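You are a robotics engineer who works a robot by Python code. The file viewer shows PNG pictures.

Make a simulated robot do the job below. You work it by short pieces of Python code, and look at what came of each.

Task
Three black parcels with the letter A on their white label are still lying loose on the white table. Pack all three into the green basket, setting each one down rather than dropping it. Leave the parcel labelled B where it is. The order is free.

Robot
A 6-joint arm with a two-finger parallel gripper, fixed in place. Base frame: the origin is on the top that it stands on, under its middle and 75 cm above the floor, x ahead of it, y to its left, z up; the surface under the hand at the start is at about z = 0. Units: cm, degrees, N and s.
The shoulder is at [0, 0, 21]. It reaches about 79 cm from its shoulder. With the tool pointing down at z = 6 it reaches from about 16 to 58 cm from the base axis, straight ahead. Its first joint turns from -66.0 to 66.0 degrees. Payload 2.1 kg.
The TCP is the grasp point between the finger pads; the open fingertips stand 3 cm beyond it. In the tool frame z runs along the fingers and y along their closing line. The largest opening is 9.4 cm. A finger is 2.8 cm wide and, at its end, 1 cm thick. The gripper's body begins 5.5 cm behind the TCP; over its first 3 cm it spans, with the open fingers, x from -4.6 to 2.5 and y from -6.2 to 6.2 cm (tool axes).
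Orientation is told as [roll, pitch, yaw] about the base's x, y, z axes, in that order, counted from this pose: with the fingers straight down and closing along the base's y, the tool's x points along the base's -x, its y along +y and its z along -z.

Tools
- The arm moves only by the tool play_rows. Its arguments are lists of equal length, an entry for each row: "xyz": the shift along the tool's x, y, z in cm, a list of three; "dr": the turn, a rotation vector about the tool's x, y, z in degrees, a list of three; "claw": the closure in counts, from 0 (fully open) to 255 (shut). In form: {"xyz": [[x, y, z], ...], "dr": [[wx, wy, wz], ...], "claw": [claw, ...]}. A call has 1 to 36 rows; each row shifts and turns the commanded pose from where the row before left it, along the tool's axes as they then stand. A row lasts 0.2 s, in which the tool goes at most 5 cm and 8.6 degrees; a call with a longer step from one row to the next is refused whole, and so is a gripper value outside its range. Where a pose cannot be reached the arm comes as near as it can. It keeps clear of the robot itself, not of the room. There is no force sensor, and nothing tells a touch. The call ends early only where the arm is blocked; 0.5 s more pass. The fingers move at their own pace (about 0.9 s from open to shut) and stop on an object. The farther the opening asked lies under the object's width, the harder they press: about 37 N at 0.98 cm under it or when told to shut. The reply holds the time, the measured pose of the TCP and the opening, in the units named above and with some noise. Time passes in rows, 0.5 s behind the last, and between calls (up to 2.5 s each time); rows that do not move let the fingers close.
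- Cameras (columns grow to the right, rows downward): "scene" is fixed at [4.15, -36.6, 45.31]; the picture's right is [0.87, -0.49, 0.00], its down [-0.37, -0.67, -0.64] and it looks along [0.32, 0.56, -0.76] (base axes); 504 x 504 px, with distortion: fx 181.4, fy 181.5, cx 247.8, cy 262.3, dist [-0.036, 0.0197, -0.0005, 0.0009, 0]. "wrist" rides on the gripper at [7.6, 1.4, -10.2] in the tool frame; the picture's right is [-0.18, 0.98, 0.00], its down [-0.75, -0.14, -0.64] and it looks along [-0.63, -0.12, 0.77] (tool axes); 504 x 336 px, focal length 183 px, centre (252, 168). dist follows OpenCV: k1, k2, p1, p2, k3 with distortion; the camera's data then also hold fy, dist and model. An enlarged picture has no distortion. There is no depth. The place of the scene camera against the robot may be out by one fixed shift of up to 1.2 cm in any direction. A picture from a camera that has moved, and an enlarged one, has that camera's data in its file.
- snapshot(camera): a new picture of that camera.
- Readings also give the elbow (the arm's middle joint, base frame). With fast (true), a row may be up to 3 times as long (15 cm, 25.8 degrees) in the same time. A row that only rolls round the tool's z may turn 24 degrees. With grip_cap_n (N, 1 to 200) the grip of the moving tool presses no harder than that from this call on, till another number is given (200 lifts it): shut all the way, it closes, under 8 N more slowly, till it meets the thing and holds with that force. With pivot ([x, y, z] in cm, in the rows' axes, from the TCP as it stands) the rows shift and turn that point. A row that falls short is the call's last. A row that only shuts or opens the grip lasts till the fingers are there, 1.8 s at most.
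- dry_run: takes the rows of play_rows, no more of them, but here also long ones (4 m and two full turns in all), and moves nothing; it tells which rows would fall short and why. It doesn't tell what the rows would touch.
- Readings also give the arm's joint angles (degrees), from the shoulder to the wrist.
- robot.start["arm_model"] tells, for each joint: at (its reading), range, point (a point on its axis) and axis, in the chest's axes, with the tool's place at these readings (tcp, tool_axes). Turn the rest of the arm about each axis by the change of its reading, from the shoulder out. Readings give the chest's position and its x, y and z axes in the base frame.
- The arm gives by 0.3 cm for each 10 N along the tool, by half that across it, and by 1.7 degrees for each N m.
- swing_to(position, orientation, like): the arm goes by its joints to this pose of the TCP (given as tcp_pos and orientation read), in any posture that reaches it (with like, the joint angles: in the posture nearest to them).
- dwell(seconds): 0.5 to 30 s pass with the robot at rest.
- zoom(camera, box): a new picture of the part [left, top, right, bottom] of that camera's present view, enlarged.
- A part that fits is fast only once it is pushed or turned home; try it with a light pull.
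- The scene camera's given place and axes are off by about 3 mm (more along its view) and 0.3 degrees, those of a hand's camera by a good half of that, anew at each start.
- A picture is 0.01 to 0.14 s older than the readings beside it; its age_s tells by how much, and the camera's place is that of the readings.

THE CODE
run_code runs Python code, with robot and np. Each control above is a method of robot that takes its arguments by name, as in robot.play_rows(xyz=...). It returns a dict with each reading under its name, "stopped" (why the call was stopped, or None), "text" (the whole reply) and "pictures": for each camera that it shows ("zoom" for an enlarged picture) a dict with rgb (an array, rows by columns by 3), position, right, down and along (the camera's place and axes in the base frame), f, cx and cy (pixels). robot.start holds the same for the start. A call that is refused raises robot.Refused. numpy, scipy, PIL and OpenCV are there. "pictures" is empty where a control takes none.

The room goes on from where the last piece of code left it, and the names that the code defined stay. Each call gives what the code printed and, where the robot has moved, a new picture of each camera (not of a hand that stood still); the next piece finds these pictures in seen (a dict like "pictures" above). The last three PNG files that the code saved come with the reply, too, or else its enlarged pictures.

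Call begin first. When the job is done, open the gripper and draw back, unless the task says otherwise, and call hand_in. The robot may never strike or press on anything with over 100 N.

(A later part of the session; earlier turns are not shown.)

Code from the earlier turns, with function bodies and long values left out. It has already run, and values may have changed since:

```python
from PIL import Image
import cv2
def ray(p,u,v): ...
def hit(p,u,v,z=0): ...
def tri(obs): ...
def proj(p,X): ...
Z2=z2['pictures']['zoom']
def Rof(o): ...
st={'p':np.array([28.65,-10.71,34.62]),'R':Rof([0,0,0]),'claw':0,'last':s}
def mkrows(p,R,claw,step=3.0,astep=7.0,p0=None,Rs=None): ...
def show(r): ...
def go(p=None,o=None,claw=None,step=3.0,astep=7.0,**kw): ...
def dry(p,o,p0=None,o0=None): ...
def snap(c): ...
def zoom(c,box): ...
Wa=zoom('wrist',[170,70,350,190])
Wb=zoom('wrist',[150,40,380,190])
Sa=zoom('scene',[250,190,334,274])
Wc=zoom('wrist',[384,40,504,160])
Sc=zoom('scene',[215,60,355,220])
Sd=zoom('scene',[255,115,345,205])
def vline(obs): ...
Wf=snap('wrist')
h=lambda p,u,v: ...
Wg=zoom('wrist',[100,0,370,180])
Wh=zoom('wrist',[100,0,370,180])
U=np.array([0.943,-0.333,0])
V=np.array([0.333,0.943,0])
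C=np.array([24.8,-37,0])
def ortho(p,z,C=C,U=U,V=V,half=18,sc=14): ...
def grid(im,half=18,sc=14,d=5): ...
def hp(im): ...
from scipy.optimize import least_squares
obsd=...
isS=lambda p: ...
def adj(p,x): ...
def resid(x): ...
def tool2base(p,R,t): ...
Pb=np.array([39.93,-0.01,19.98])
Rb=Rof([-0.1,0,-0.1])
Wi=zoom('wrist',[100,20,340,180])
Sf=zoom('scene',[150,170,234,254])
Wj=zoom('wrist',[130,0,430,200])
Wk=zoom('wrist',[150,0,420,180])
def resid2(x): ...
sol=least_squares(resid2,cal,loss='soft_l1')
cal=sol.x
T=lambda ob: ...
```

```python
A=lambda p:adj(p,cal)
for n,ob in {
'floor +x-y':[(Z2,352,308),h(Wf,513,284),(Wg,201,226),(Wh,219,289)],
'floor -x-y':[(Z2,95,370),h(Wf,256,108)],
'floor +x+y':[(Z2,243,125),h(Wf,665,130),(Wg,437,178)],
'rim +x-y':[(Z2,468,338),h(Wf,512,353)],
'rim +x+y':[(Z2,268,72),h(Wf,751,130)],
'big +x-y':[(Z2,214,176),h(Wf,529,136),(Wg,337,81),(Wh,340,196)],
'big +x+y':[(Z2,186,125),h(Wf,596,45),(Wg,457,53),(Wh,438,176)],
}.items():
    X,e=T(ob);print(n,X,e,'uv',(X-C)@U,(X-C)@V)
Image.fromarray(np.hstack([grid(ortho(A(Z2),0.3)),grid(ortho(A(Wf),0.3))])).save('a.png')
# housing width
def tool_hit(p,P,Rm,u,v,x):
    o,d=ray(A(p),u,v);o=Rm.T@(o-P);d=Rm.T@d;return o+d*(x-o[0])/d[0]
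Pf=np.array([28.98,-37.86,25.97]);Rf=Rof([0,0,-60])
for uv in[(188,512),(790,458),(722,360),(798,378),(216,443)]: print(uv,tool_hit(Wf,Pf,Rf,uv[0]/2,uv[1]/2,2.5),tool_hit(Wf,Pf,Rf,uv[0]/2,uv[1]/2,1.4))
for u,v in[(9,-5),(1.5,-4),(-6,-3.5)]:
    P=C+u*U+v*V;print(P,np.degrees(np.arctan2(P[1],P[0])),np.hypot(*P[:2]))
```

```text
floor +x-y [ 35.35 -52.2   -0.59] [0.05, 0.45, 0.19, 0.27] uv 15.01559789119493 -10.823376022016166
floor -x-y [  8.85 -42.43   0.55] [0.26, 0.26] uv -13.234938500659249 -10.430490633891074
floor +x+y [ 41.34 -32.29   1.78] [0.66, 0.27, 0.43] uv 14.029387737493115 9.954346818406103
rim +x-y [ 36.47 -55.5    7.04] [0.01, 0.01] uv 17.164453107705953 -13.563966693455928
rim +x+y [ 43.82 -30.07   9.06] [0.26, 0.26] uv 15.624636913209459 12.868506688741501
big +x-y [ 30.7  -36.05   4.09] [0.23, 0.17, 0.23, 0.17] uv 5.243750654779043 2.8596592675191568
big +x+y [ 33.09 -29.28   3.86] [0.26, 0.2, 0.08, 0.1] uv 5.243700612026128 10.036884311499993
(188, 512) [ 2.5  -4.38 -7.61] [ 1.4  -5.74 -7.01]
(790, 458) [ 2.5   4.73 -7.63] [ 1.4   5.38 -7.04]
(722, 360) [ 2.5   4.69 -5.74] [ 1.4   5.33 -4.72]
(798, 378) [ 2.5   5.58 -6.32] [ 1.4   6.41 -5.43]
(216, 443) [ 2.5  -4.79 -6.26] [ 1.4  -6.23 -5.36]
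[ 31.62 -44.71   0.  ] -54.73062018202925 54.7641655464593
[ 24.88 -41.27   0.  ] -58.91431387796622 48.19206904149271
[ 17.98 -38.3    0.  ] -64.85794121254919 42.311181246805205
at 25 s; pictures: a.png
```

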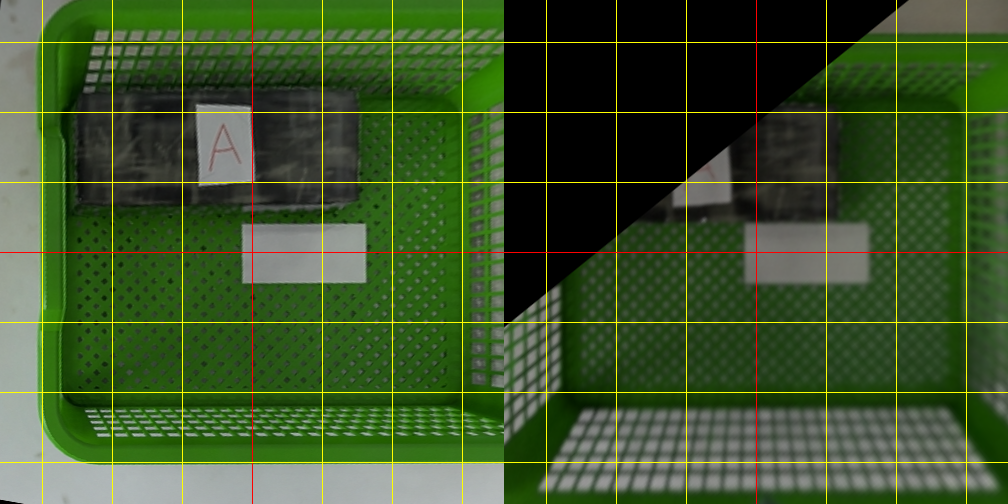

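```python
def overlay(p,pts,name,closed=True,sc=1.5):
    im=cv2.resize(np.ascontiguousarray(p['rgb']),None,fx=sc,fy=sc,interpolation=cv2.INTER_CUBIC)
    im=(255*(im/255.)**0.75).astype(np.uint8)
    for poly,col in pts:
        q=np.array([(proj(A(p),X)+0.5)*sc-0.5 for X in poly]).round().astype(np.int32)
        cv2.polylines(im,[q],closed,col,1,cv2.LINE_AA)
    Image.fromarray(im).save(name)
def fingers(P,yaw,gap,th=1.0):
    Rm=Rof([0,0,yaw]);out=[]
    for sg in(-1,1):
        out.append(([tool2base(P,Rm,(x,sg*y,3)) for x,y in[(1.4,gap/2),(1.4,gap/2+th),(-1.4,gap/2+th),(-1.4,gap/2)]],(255,0,0)))
    return out
def rect(P,yaw,l,w,z,col=(255,255,0)):
    Rm=Rof([0,0,yaw]);return [([tool2base([P[0],P[1],z],Rm,(a*l/2,b*w/2,0)) for a,b in[(1,1),(1,-1),(-1,-1),(-1,1)]],col)]
r=go([15.35,25.35,11.5],[0,0,83],claw=27,step=2);r=robot.dwell(seconds=0.5);show(r)
Wl=zoom('wrist',[130,40,400,220])
overlay(Wl,fingers([15.35,25.35,7.8],83,r['finger_gap'])+rect([15.35,25.35],83,9.1,6.05,4.8),'a.png')
Sg=zoom('scene',[150,160,234,244]);overlay(Sg,rect([15.35,25.35],83,9.1,6.05,4.8)+fingers(r['tcp_pos'],83,r['finger_gap']),'b.png')
```

```text
t 26.5 pos [15.57, 25.18, 11.38] ori [0.0, -0.1, 83.4] gap 8.38 q [-58.6, -0.7, 0.0, 127.0, -0.1, 89.9, -24.7] stopped None
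t 27.0 pos [15.62, 25.18, 11.42] ori [0.0, -0.1, 83.3] gap 8.38 q [-58.5, -0.7, 0.0, 126.9, 0.0, 89.9, -24.7] stopped None
at 27 s; pictures: scene, wrist, a.png, b.png
```

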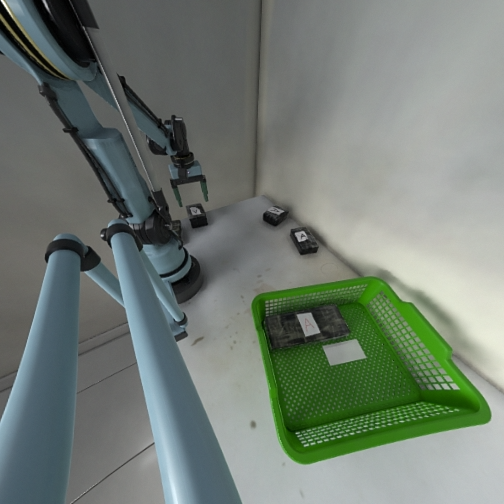

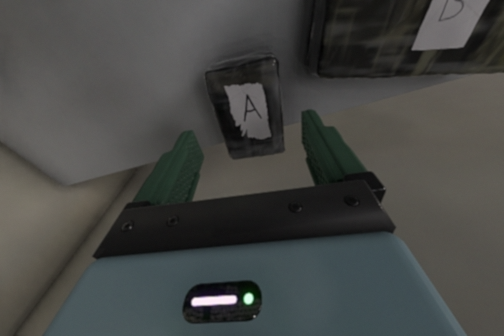

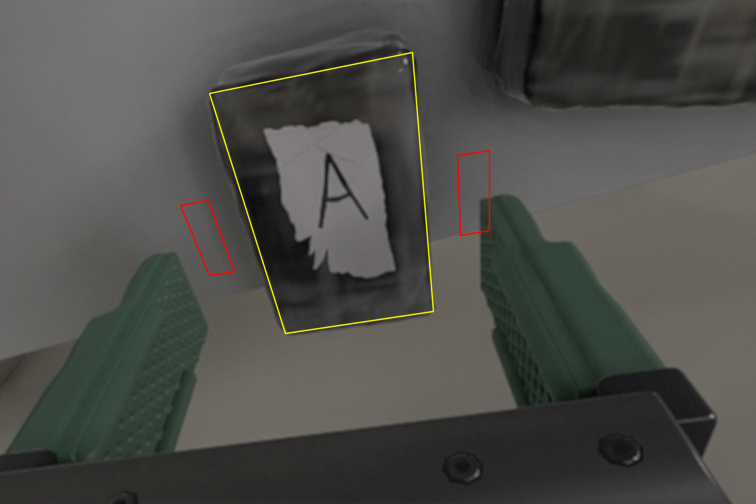

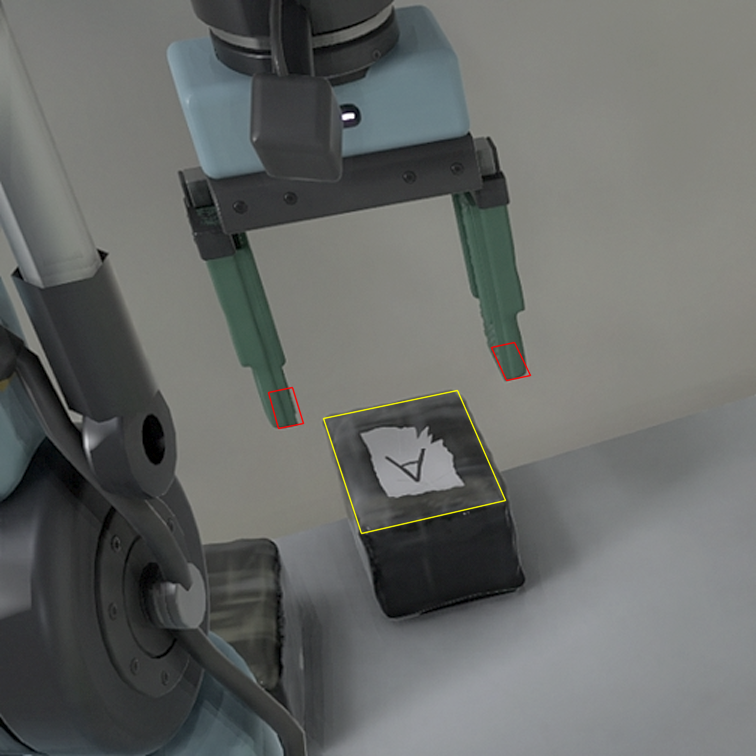

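```python
r=go([15.3,25.35,5.0],step=1.2);r=robot.dwell(seconds=0.5);show(r)
Sg=zoom('scene',[150,160,234,244])
```

```text
t 28.6 pos [15.37, 25.33, 4.83] ori [0.0, -0.1, 83.3] gap 8.38 q [-58.7, 13.4, 0.0, 146.5, -0.1, 89.9, -24.4] stopped None
t 29.1 pos [15.37, 25.33, 4.86] ori [0.0, -0.1, 83.3] gap 8.38 q [-58.7, 13.3, 0.0, 146.4, 0.0, 89.9, -24.4] stopped None
at 29 s; pictures: scene, wrist, 060_zoom.png
```

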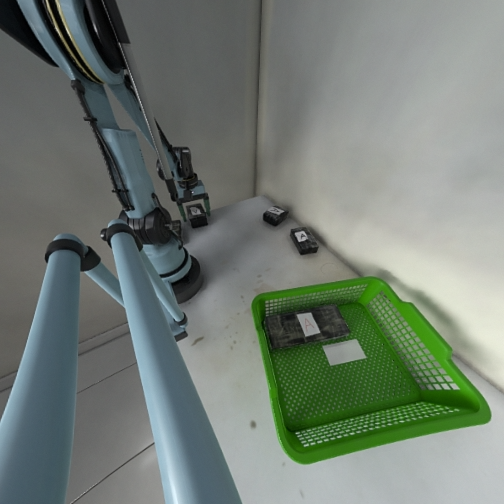

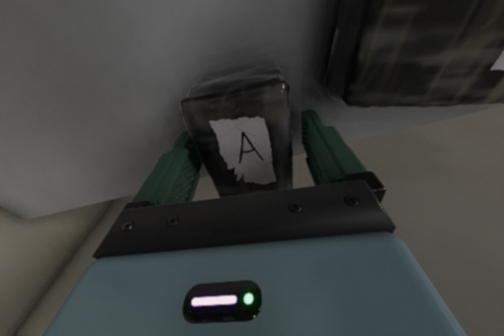

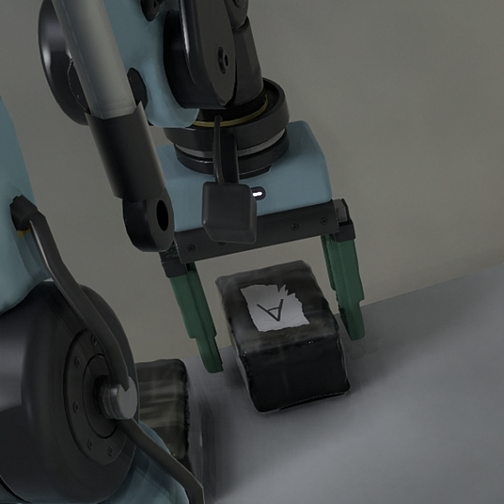

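```python
r=go(claw=255,grip_cap_n=20);r=robot.dwell(seconds=0.7);show(r);g3=r
G3a=snap('wrist')
r=go([15.4,25.2,9],step=1.0);show(robot.dwell(seconds=0.5))
G3b=snap('wrist')
Sg=zoom('scene',[150,160,234,244])
Image.fromarray(np.hstack([G3a['rgb'],G3b['rgb']])).save('a.png');Image.fromarray(Sg['rgb']).save('b.png')
```

```text
t 30.3 pos [15.37, 25.33, 4.86] ori [0.0, -0.1, 83.3] gap 7.25 q [-58.7, 13.3, 0.0, 146.4, -0.1, 89.9, -24.4] stopped None
t 31.0 pos [15.37, 25.33, 4.86] ori [0.0, -0.1, 83.3] gap 7.24 q [-58.7, 13.3, 0.0, 146.4, -0.1, 89.9, -24.4] stopped None
t 32.5 pos [15.37, 25.22, 8.91] ori [0.0, -0.1, 83.3] gap 7.24 q [-58.7, 3.5, 0.0, 134.2, -0.1, 89.9, -24.5] stopped None
t 33.0 pos [15.37, 25.22, 8.93] ori [0.0, -0.1, 83.3] gap 7.24 q [-58.7, 3.5, 0.0, 134.2, -0.1, 89.9, -24.5] stopped None
at 33 s; pictures: scene, wrist, a.png, b.png
```

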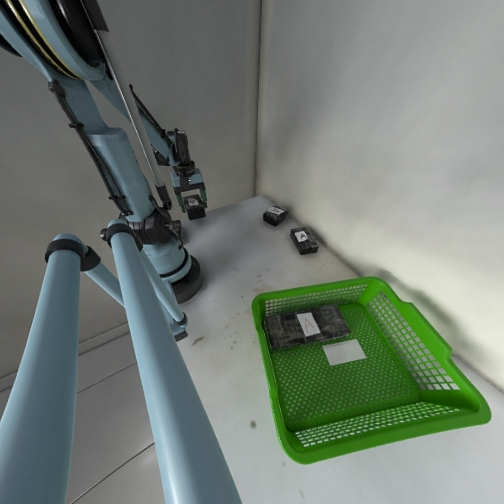

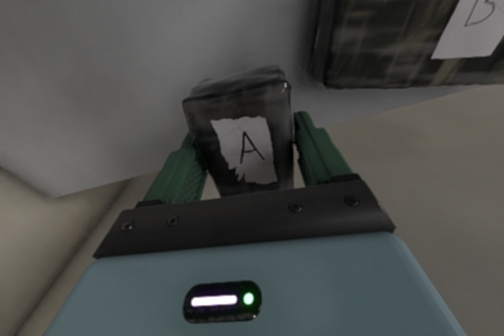

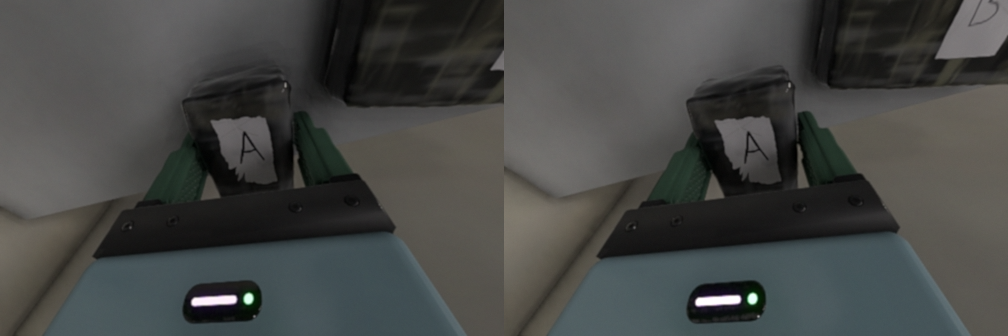

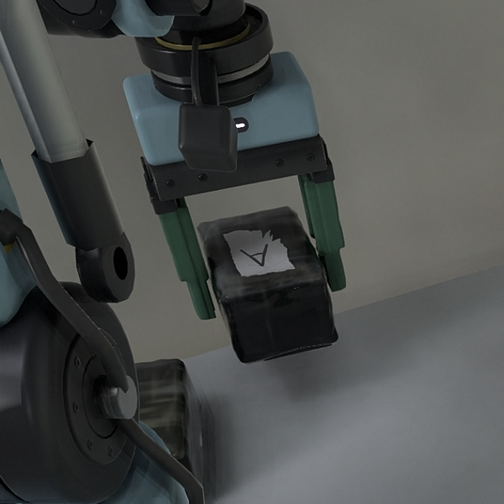

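```python
r=go([17,24,21],step=2)
def uvz(X): return np.array([(X-C)@U,(X-C)@V,X[2]])
def B(u,v,z): return C+u*U+v*V+np.array([0,0,z])
# sweep of the +u wall: for each height find the u with the best photo-consistency
def patch(p,c,e1,e2,h1,h2,sc=20):
    a,b=np.meshgrid(np.arange(-h1*sc,h1*sc)/sc,np.arange(-h2*sc,h2*sc)/sc)
    X=c+a[...,None]*e1+b[...,None]*e2;d=X-p['position'];x,y,w=d@p['right'],d@p['down'],d@p['along']
    return cv2.remap(np.ascontiguousarray(p['rgb']),(p['cx']+p['f']*x/w).astype(np.float32),(p['cy']+p['f']*y/w).astype(np.float32),cv2.INTER_LINEAR)
Zh=np.array([0,0,1.])
ims=[]
for p in (Wg,Wh,Z2,Wf):
    ims.append(patch(A(p),B(15.7,-3,4),V,-(Zh+0.2*U),10,5))
Image.fromarray(np.vstack([np.hstack(ims[:2]),np.hstack(ims[2:])])).save('a.png')
for n,ob in {'grid bl':[(Wg,215,229),(Wh,232,292),(Z2,356,290)],'grid tl':[(Wg,201,279),(Z2,423,287),h(Wf,527,325)]}.items():
    X,e=T(ob);print(n,uvz(X),e)
```

```text
t 34.9 pos [16.97, 23.8, 20.97] ori [-0.1, -0.1, 83.1] gap 7.24 q [-54.6, -12.1, 0.0, 101.4, -0.1, 89.9, -28.6] stopped None
grid bl [14.89 -9.29  1.21] [0.07, 0.24, 0.3]
grid tl [16.04 -9.77  7.36] [0.1, 0.27, 0.37]
at 35 s; pictures: scene, wrist, a.png
```

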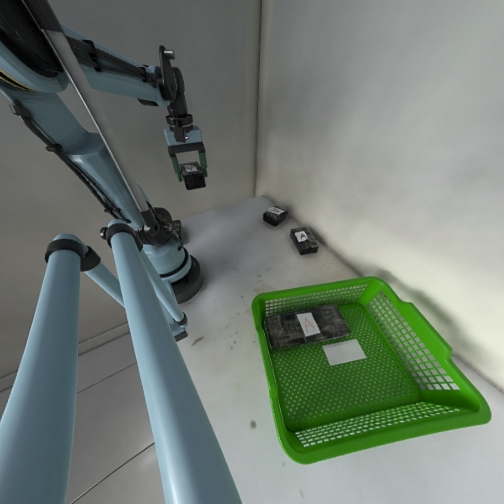

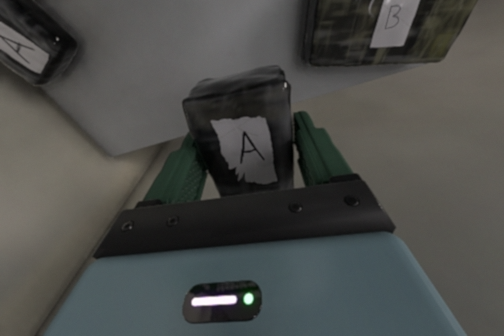

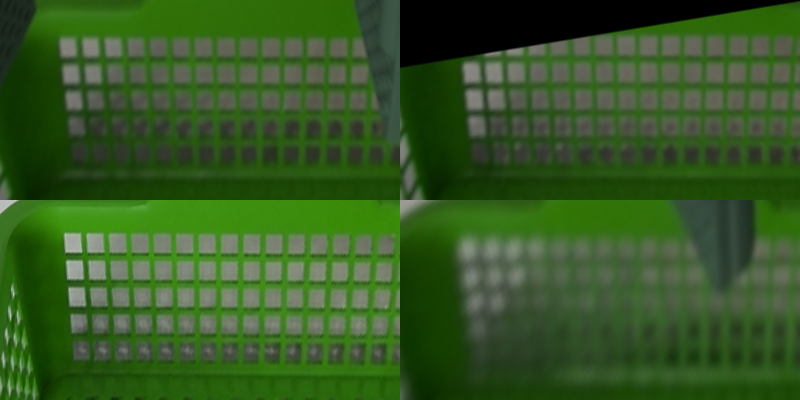

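```python
YV=70.55
r=go([32,3,21],[0,0,78])
r=go([32,-24,21],[0,0,YV])
print(dry(B(9.3,-4,19),[0,0,YV]))
r=go(B(9.3,-4,19),[0,0,YV],step=2.5)
r=go(B(9.3,-4,15),step=1.5);r=robot.dwell(seconds=0.5);show(r);print(uvz(np.array(r['tcp_pos'])))
Wm=snap('wrist');Sm=zoom('scene',[270,250,504,484])
pl=rect(B(9.3,-4,0),YV,10,7.3,0.3)+fingers(B(9.3,-4,5.2),YV,8.0)
overlay(Wm,pl,'a.png',sc=2);overlay(Sm,pl,'b.png')
```

```text
t 37.4 pos [32.15, 2.8, 21.04] ori [0.0, -0.2, 78.2] gap 7.24 q [-4.7, -5.0, 0.0, 102.1, 0.2, 90.0, -73.5] stopped None
t 39.6 pos [31.89, -23.99, 20.95] ori [-0.2, -0.1, 70.4] gap 7.24 q [36.8, 12.1, 0.0, 101.4, 0.0, 89.8, -107.3] stopped None
every row is in reach
t 41.7 pos [32.37, -44.07, 19.05] ori [-0.2, -0.1, 70.4] gap 7.24 q [53.8, 52.0, 0.0, 84.7, 0.1, 89.9, -124.3] stopped None
t 42.6 pos [32.39, -44.08, 15.03] ori [-0.2, -0.1, 70.4] gap 7.24 q [53.7, 51.7, 0.0, 94.4, 0.1, 89.8, -124.1] stopped None
t 43.1 pos [32.39, -44.07, 15.07] ori [-0.2, -0.1, 70.4] gap 7.24 q [53.7, 51.7, 0.0, 94.3, 0.1, 89.8, -124.1] stopped None
[ 9.51 -4.14 15.07]
at 43 s; pictures: scene, wrist, a.png, b.png
```

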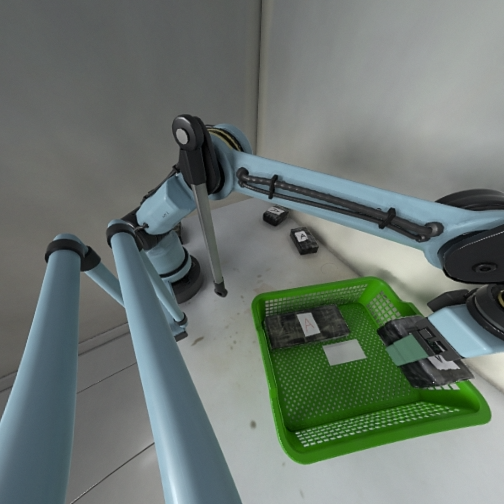

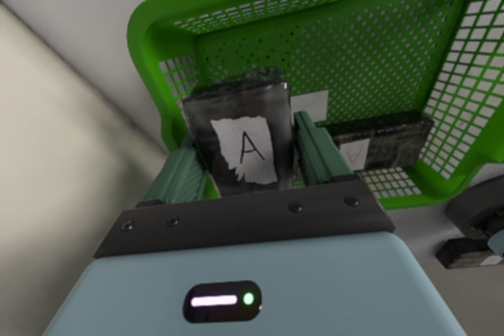

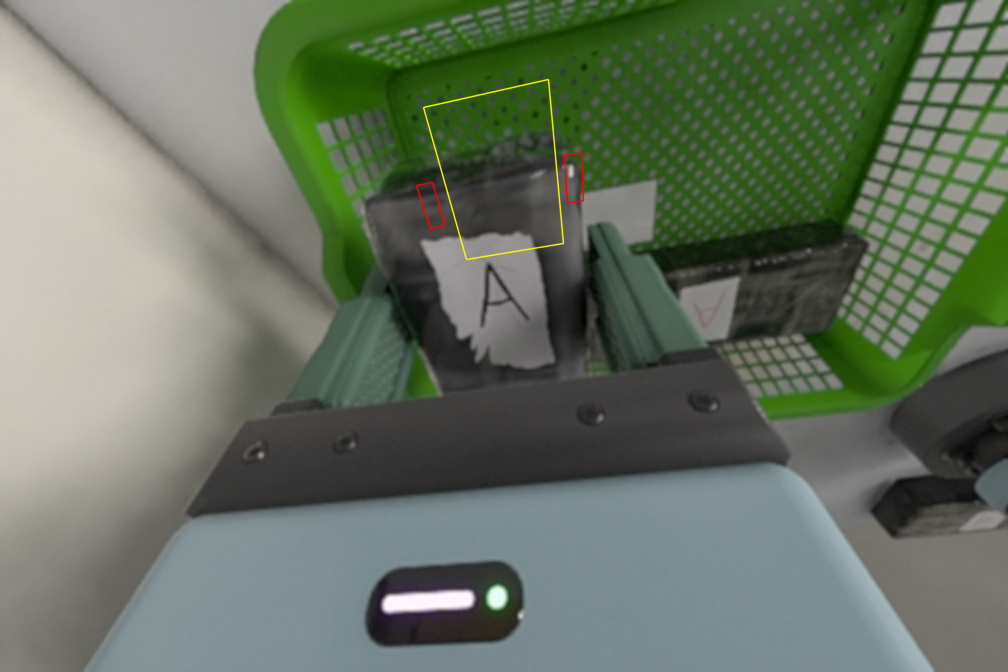

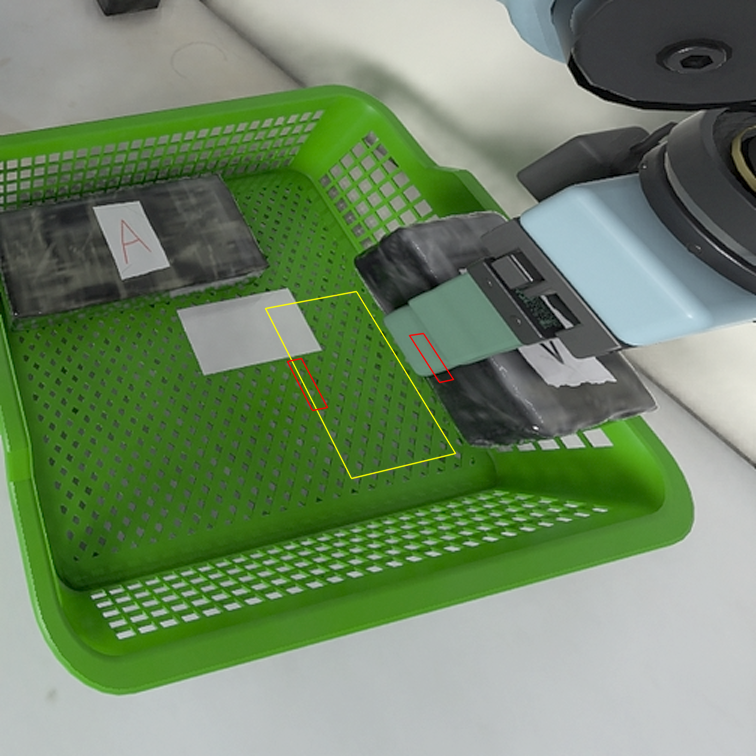

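```python
r=go(B(9.15,-3.9,10.5),step=1.2);
r=go(B(9.15,-3.9,6.6),step=0.8);r=robot.dwell(seconds=0.5);show(r);print(uvz(np.array(r['tcp_pos'])))
Wm=zoom('wrist',[110,20,380,200]);Sm=zoom('scene',[310,290,470,450])
```

```text
t 44.3 pos [32.24, -43.92, 10.41] ori [-0.2, 0.0, 70.4] gap 7.24 q [53.8, 53.4, 0.0, 103.6, 0.1, 89.8, -124.2] stopped None
t 45.6 pos [32.1, -43.6, 6.47] ori [-0.2, -0.1, 70.4] gap 7.24 q [53.8, 56.0, 0.0, 110.7, 0.1, 89.8, -124.2] stopped None
t 46.1 pos [32.08, -43.62, 6.44] ori [-0.2, -0.1, 70.4] gap 7.24 q [53.8, 56.1, 0.0, 110.8, 0.1, 89.8, -124.3] stopped None
[ 9.07 -3.82  6.44]
at 46 s; pictures: scene, wrist, 084_zoom.png, 085_zoom.png
```

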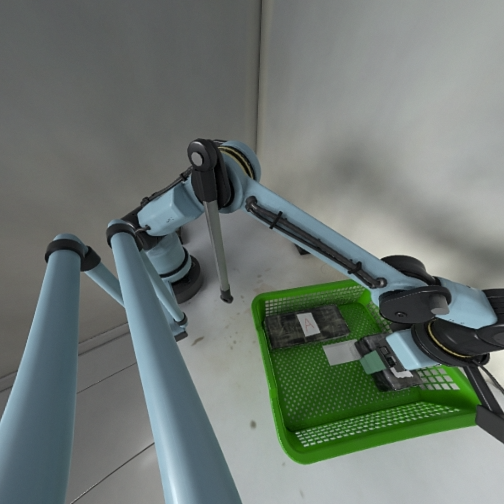

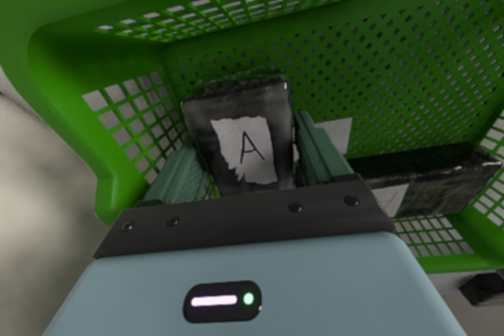

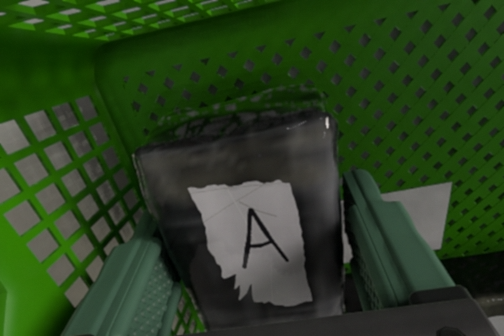

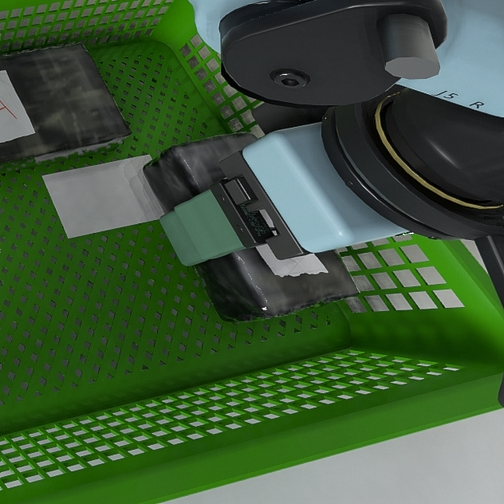

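```python
def setdown(P,z0,zmin,dz=0.2,thr=0.13):
    offs=[]
    for z in np.arange(z0,zmin-1e-6,-dz):
        Q=np.array([P[0],P[1],z]);xyz,dr,cl=mkrows(Q,st['R'],st['claw'])
        r=robot.play_rows(xyz=xyz,dr=dr,claw=cl);st['p']=Q
        off=r['tcp_pos'][2]-z;offs.append(off)
        print(round(z,2),r['tcp_pos'],'off',round(off,2),r['orientation'],r['finger_gap'],r['stopped'])
        if r['stopped'] or (len(offs)>1 and off-np.median(offs[:-1][:3])>thr): print('touch');break
    return r
r=setdown(B(9.3,-3.9,0),6.2,4.8)
Wm=zoom('wrist',[110,20,380,200]);Sm=zoom('scene',[310,290,470,450])
```

```text
6.2 [32.19, -43.83, 6.11] off -0.09 [-0.2, -0.1, 70.4] 7.24 None
6.0 [32.09, -43.82, 5.9] off -0.1 [-0.2, -0.1, 70.4] 7.24 None
5.8 [32.05, -43.82, 5.82] off 0.02 [-0.2, -0.1, 70.4] 7.24 None
5.6 [32.27, -43.72, 5.48] off -0.12 [-0.2, -0.1, 70.4] 7.24 None
5.4 [32.15, -43.63, 5.41] off 0.01 [-0.2, -0.1, 70.4] 7.24 None
5.2 [32.21, -43.66, 5.21] off 0.01 [-0.1, -0.1, 70.4] 7.24 None
5.0 [32.25, -43.69, 5.21] off 0.21 [-0.1, -0.1, 70.4] 7.24 None
touch
at 50 s; pictures: scene, wrist, 094_zoom.png, 095_zoom.png
```

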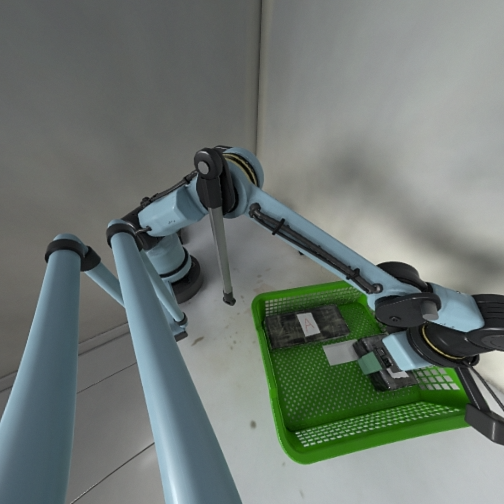

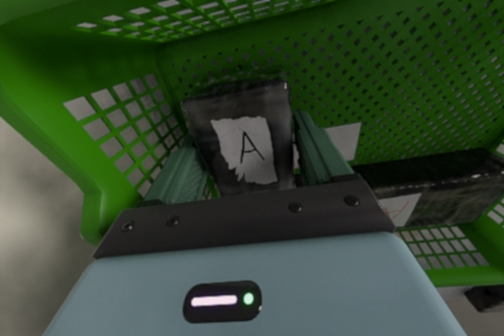

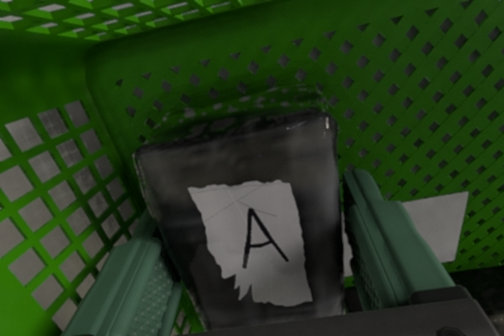

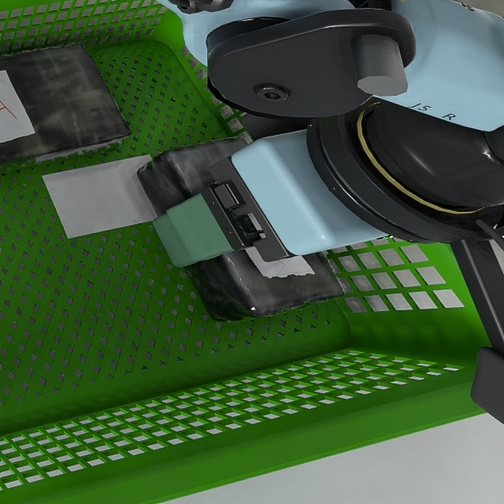

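```python
cnt=lambda gap:int(round((9.41-gap)/0.0381))
P=st['p'].copy()
r=go([P[0],P[1],5.12]);r=go(claw=cnt(8.1));show(robot.dwell(seconds=0.6))
Wn=snap('wrist')
r=go([P[0],P[1],9.5],step=0.8)
r=go([P[0],P[1],19],step=2);show(robot.dwell(seconds=0.5))
Wo=zoom('wrist',[110,0,410,200])
Image.fromarray(Wn['rgb']).save('a.png');Image.fromarray(Wo['rgb']).save('b.png')
Image.fromarray(grid(ortho(A(Wo),4.5))).save('c.png')
```

```text
t 50.4 pos [32.32, -43.65, 5.13] ori [-0.1, -0.1, 70.4] gap 7.24 q [53.6, 58.1, 0.0, 112.1, 0.1, 89.9, -124.0] stopped None
t 51.2 pos [32.3, -43.66, 5.14] ori [-0.1, -0.1, 70.4] gap 8.12 q [53.6, 58.2, 0.0, 112.3, 0.1, 89.9, -124.0] stopped None
t 51.8 pos [32.3, -43.66, 5.15] ori [-0.1, -0.1, 70.4] gap 8.12 q [53.6, 58.2, 0.0, 112.3, 0.1, 89.9, -124.0] stopped None
t 53.5 pos [32.38, -43.79, 9.51] ori [-0.1, -0.1, 70.4] gap 8.12 q [53.6, 54.1, 0.0, 105.5, 0.1, 89.9, -124.1] stopped None
t 55.1 pos [32.52, -43.6, 18.75] ori [-0.1, -0.1, 70.4] gap 8.12 q [53.4, 51.4, 0.0, 85.9, 0.1, 89.9, -123.9] stopped None
t 55.6 pos [32.5, -43.6, 18.8] ori [-0.1, -0.1, 70.4] gap 8.12 q [53.4, 51.4, 0.0, 85.9, 0.1, 89.9, -123.9] stopped None
at 56 s; pictures: scene, wrist, a.png, b.png, c.png
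```

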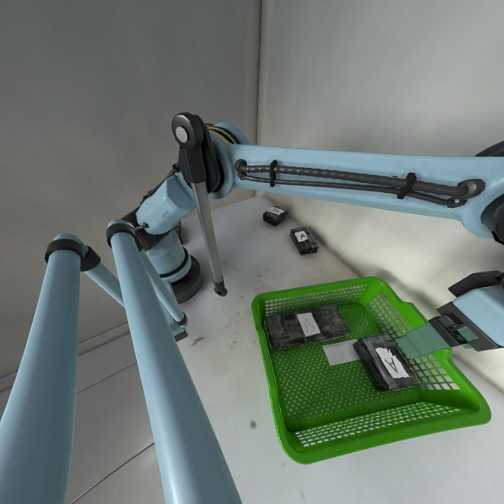

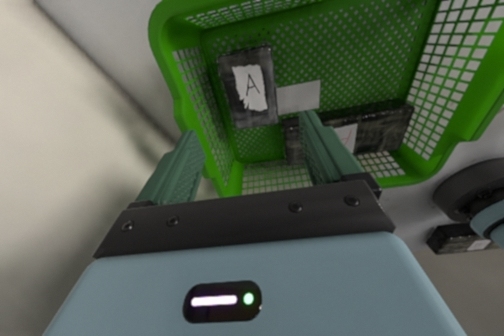

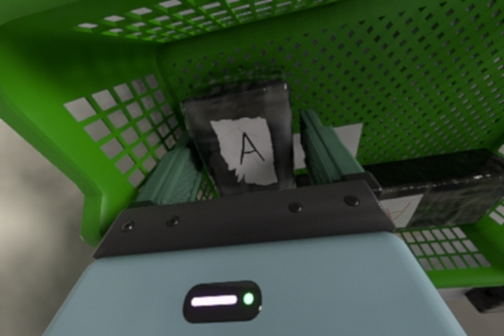

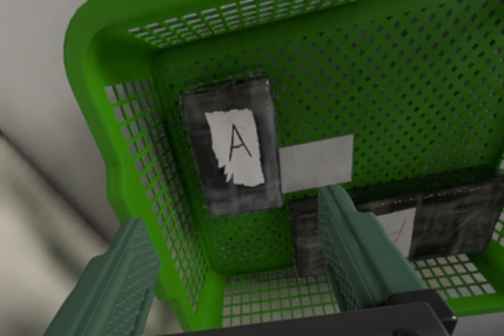

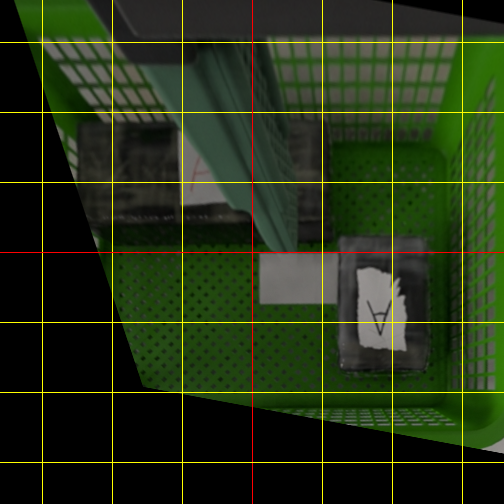

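```python
r=go([33,-25,20],[0,0,72.3])
r=go([41.5,-6,16],[0,0,72.3],step=2.5)
P1=np.array([43.5,-6.0,0])
r=go([P1[0],P1[1],10.5],step=1.2);r=robot.dwell(seconds=0.5);show(r)
Wl=zoom('wrist',[130,40,400,220])
pl=fingers([P1[0],P1[1],5.9],72.3,r['finger_gap'])+rect([43.67,-5.61],72.3,10.5,5.7,3.0)
overlay(Wl,pl,'a.png')
Sg=zoom('scene',[260,170,360,270]);overlay(Sg,rect([43.67,-5.61],72.3,10.5,5.7,3.0)+fingers(r['tcp_pos'],72.3,r['finger_gap']),'b.png')
```

```text
t 57.4 pos [33.18, -25.07, 19.9] ori [-0.2, 0.0, 72.2] gap 8.12 q [37.1, 16.5, 0.0, 102.7, 0.1, 89.9, -109.2] stopped None
t 59.6 pos [41.56, -6.09, 15.77] ori [-0.1, -0.1, 72.2] gap 8.12 q [8.4, 20.2, 0.0, 111.1, 0.1, 90.0, -80.5] stopped None
t 61.0 pos [43.65, -6.08, 10.62] ori [0.0, -0.3, 72.1] gap 8.12 q [8.0, 29.6, 0.0, 120.2, 0.2, 90.0, -80.1] stopped None
t 61.5 pos [43.65, -6.08, 10.65] ori [0.0, -0.3, 72.1] gap 8.12 q [8.0, 29.6, 0.0, 120.2, 0.2, 89.9, -80.1] stopped None
at 62 s; pictures: scene, wrist, a.png, b.png
```

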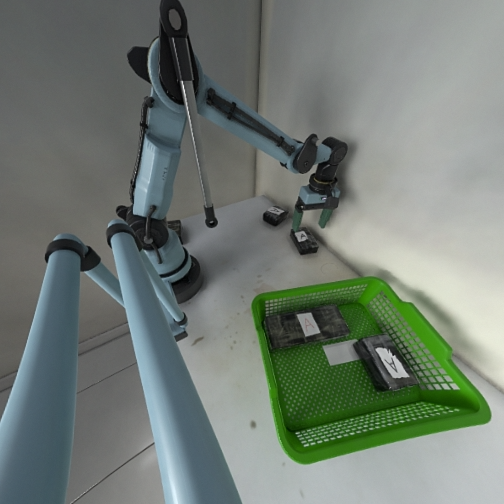

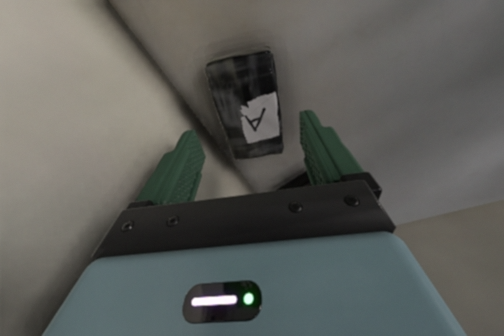

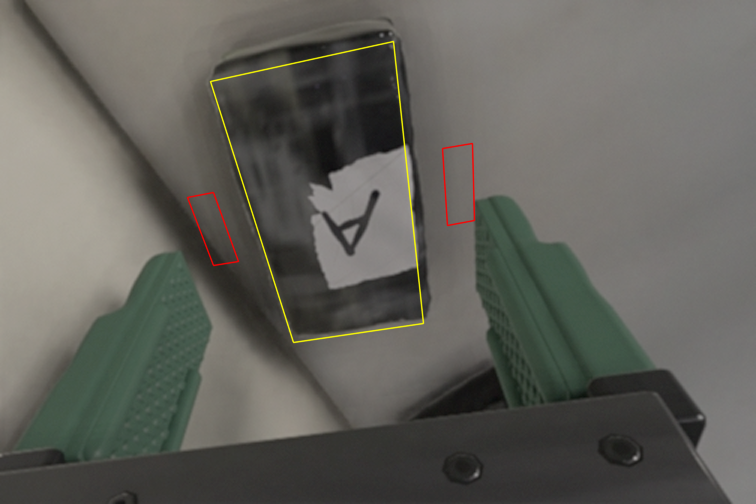

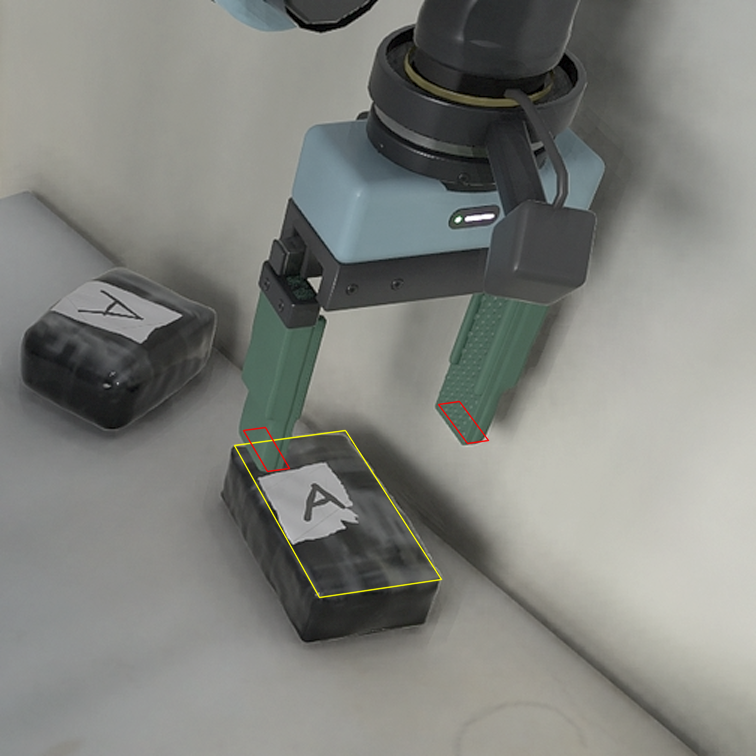

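```python
r=go([43.35,-5.95,6.6],step=1.0)
r=go([43.35,-5.95,3.75],step=0.7);r=robot.dwell(seconds=0.5);show(r)
Sg=zoom('scene',[260,180,350,270]);Wl=zoom('wrist',[130,40,400,220])
```

```text
t 62.8 pos [43.49, -6.07, 6.52] ori [-0.1, -0.3, 72.1] gap 8.12 q [8.0, 34.5, 0.0, 128.2, 0.2, 89.9, -80.1] stopped None
t 64.2 pos [43.33, -6.03, 3.68] ori [-0.1, -0.3, 72.1] gap 8.12 q [8.0, 38.7, 0.0, 133.6, 0.2, 89.9, -80.2] stopped None
t 64.7 pos [43.33, -6.04, 3.7] ori [0.0, -0.3, 72.1] gap 8.12 q [8.0, 38.7, 0.0, 133.5, 0.2, 89.9, -80.2] stopped None
at 65 s; pictures: scene, wrist, 116_zoom.png, 117_zoom.png
```

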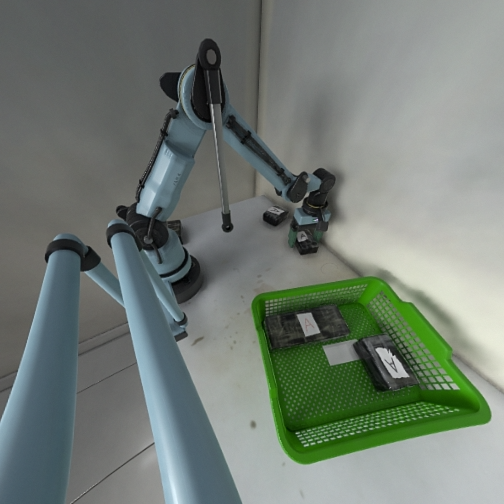

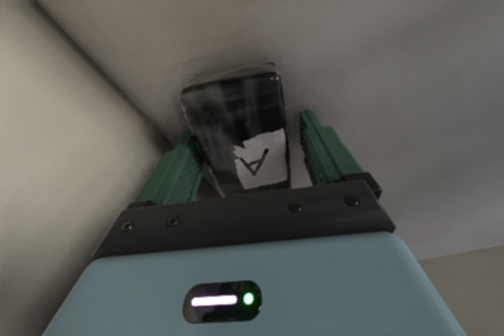

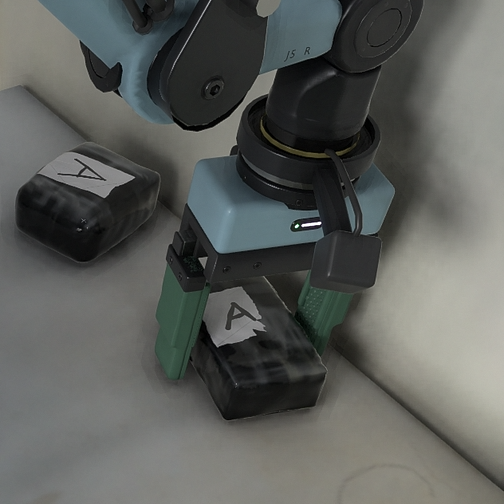

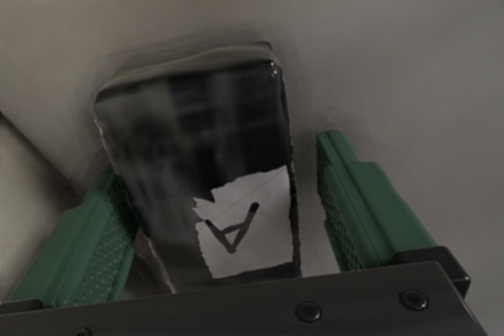

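```python
r=go(claw=255,grip_cap_n=20);r=robot.dwell(seconds=0.7);show(r);g1=r
G1a=snap('wrist')
r=go([42.9,-5.95,8],step=1.0);show(robot.dwell(seconds=0.5))
G1b=snap('wrist')
Sg=zoom('scene',[260,170,360,270])
Image.fromarray(np.hstack([G1a['rgb'],G1b['rgb']])).save('a.png');Image.fromarray(Sg['rgb']).save('b.png')
```

```text
t 66.0 pos [43.32, -6.03, 3.71] ori [0.0, -0.3, 72.1] gap 6.53 q [8.0, 38.6, 0.0, 133.5, 0.2, 90.0, -80.1] stopped None
t 66.7 pos [43.32, -6.03, 3.71] ori [0.0, -0.3, 72.1] gap 6.53 q [8.0, 38.6, 0.0, 133.5, 0.2, 90.0, -80.1] stopped None
t 68.1 pos [43.09, -5.94, 7.99] ori [0.0, -0.3, 72.1] gap 6.53 q [7.9, 31.8, 0.0, 125.8, 0.1, 90.0, -80.0] stopped None
t 68.6 pos [43.1, -5.93, 7.96] ori [0.0, -0.3, 72.1] gap 6.53 q [7.9, 31.9, 0.0, 125.8, 0.1, 90.0, -80.0] stopped None
at 69 s; pictures: scene, wrist, a.png, b.png
```

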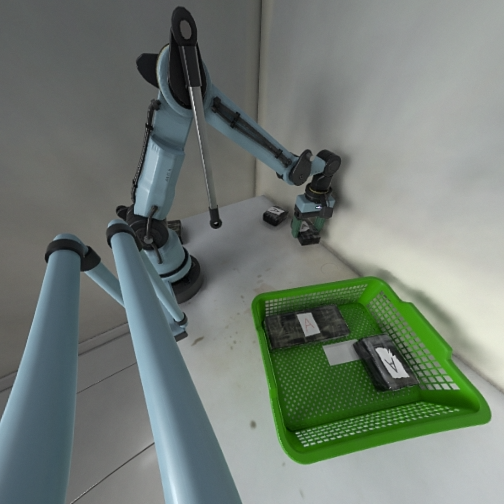

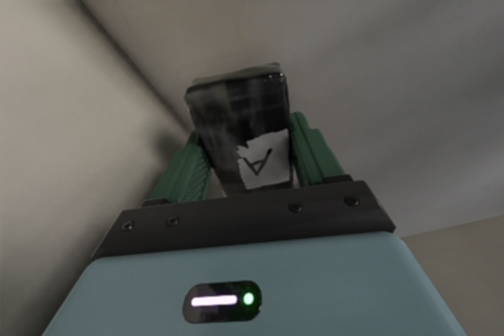

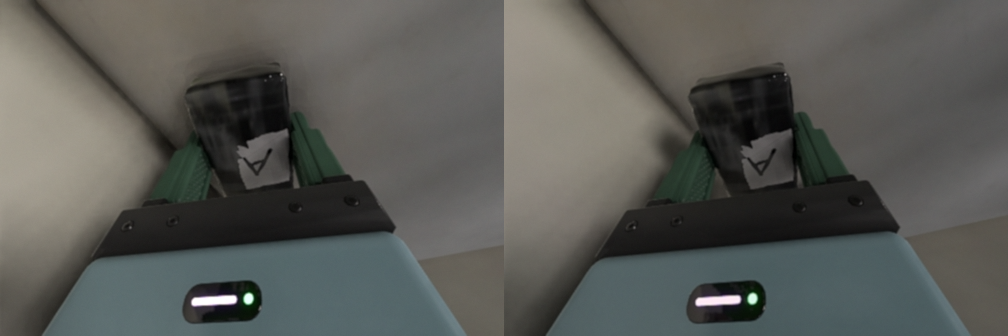

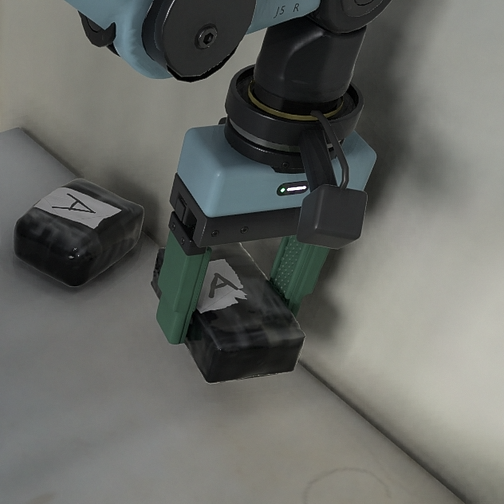

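```python
r=go([40,-6.5,18],step=2)
r=go([32,-27,19],[0,0,YV],step=2.5)
print(dry(B(0.3,-4.3,16),[0,0,YV]),dry(B(0.3,-4.3,4),[0,0,YV]))
r=go(B(0.3,-4.3,17),step=2)
r=go(B(0.3,-4.3,11),step=1.5);r=robot.dwell(seconds=0.5);show(r);print(uvz(np.array(r['tcp_pos'])))
Wm=snap('wrist');Sm=zoom('scene',[250,260,480,490])
pl=rect(B(0.3,-4.0,0),YV,10.8,6.55,0.3)+fingers(B(0.3,-4.3,7.0),YV,7.2,1.5)
overlay(Wm,pl,'a.png',sc=2);overlay(Sm,pl,'b.png')
```

```text
t 70.3 pos [40.14, -6.38, 17.8] ori [0.0, -0.2, 72.1] gap 6.53 q [9.2, 15.8, 0.0, 107.6, 0.1, 90.0, -81.3] stopped None
t 72.7 pos [31.82, -26.84, 19.01] ori [0.0, -0.3, 70.7] gap 6.53 q [40.2, 17.8, 0.0, 104.4, 0.1, 90.2, -110.9] stopped None
every row is in reach every row is in reach
t 75.0 pos [23.9, -41.26, 17.03] ori [0.0, -0.3, 70.7] gap 6.53 q [59.9, 32.2, 0.0, 102.6, 0.1, 90.2, -130.6] stopped None
t 76.2 pos [23.77, -41.18, 11.14] ori [0.0, -0.3, 70.7] gap 6.52 q [60.0, 36.4, 0.0, 114.7, 0.1, 90.2, -130.7] stopped None
t 76.7 pos [23.81, -41.19, 11.17] ori [0.0, -0.3, 70.7] gap 6.53 q [60.0, 36.4, 0.0, 114.6, 0.1, 90.2, -130.7] stopped None
[ 0.46 -4.28 11.17]
at 77 s; pictures: scene, wrist, a.png, b.png
```

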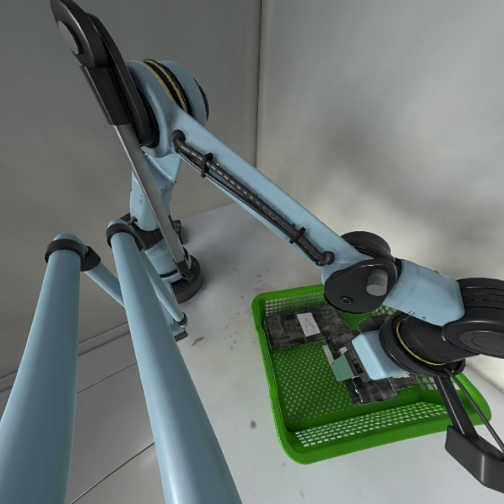

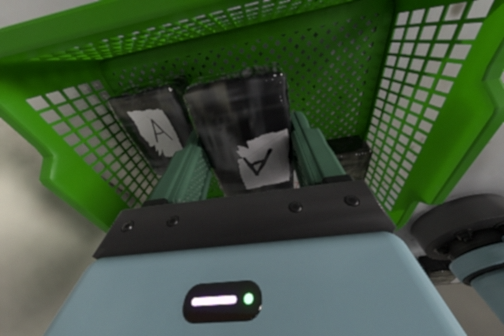

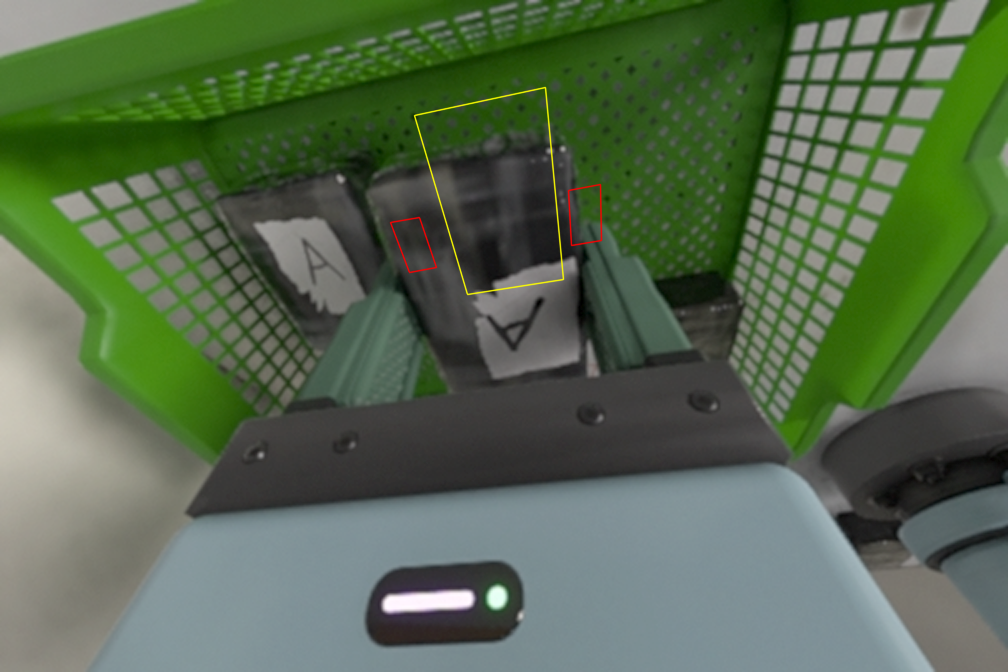

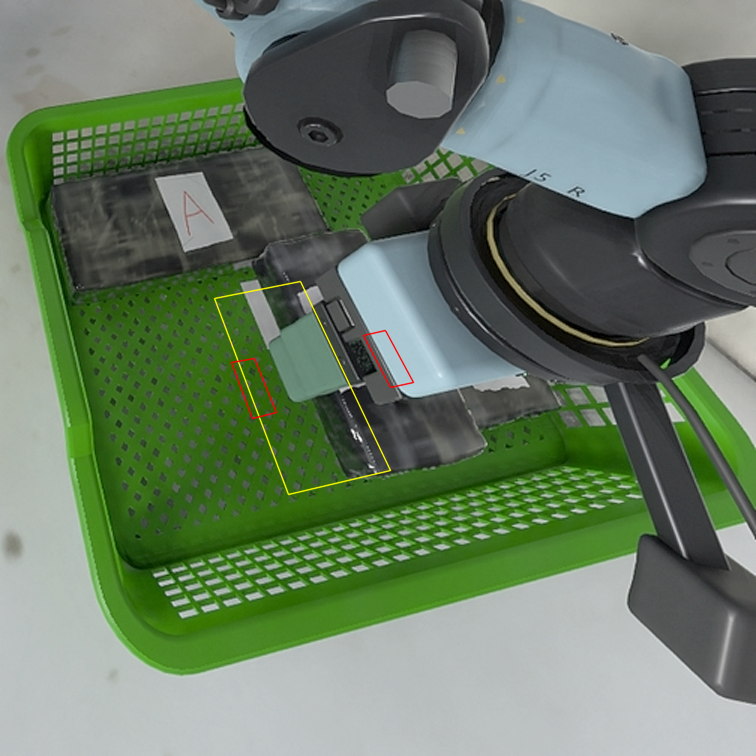

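```python
r=go(B(0.3,-4.2,7.5),step=0.9)
r=go(B(0.3,-4.2,5.2),step=0.6);r=robot.dwell(seconds=0.5);show(r);print(uvz(np.array(r['tcp_pos'])))
r=setdown(B(0.35,-4.2,0),4.9,3.7,thr=0.18)
print(uvz(np.array(r['tcp_pos'])))
Wm=zoom('wrist',[110,20,380,200]);Sm=zoom('scene',[280,290,440,450])
```

```text
t 78.0 pos [23.8, -40.94, 7.49] ori [0.0, -0.3, 70.7] gap 6.53 q [59.9, 40.1, 0.0, 121.3, 0.1, 90.2, -130.5] stopped None
t 79.3 pos [23.73, -40.88, 5.16] ori [0.0, -0.3, 70.7] gap 6.53 q [59.9, 43.1, 0.0, 125.5, 0.1, 90.2, -130.6] stopped None
t 79.8 pos [23.73, -40.88, 5.19] ori [0.0, -0.3, 70.7] gap 6.53 q [59.9, 43.0, 0.0, 125.5, 0.1, 90.2, -130.6] stopped None
[ 0.28 -4.02  5.19]
4.9 [23.82, -41.01, 4.96] off 0.06 [0.0, -0.3, 70.7] 6.53 None
4.7 [23.95, -41.11, 4.73] off 0.03 [0.0, -0.3, 70.7] 6.53 None
4.5 [23.98, -41.15, 4.55] off 0.05 [0.0, -0.3, 70.7] 6.53 None
4.3 [23.96, -40.96, 4.32] off 0.02 [0.0, -0.3, 70.7] 6.53 None
4.1 [24.0, -41.05, 4.31] off 0.21 [0.0, -0.3, 70.7] 6.53 None
3.9 [23.94, -41.05, 4.04] off 0.14 [-0.1, -0.4, 70.7] 6.53 None
3.7 [23.93, -41.06, 4.03] off 0.33 [-0.1, -0.3, 70.7] 6.53 None
touch
[ 0.53 -4.12  4.03]
at 83 s; pictures: scene, wrist, 147_zoom.png, 148_zoom.png
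```

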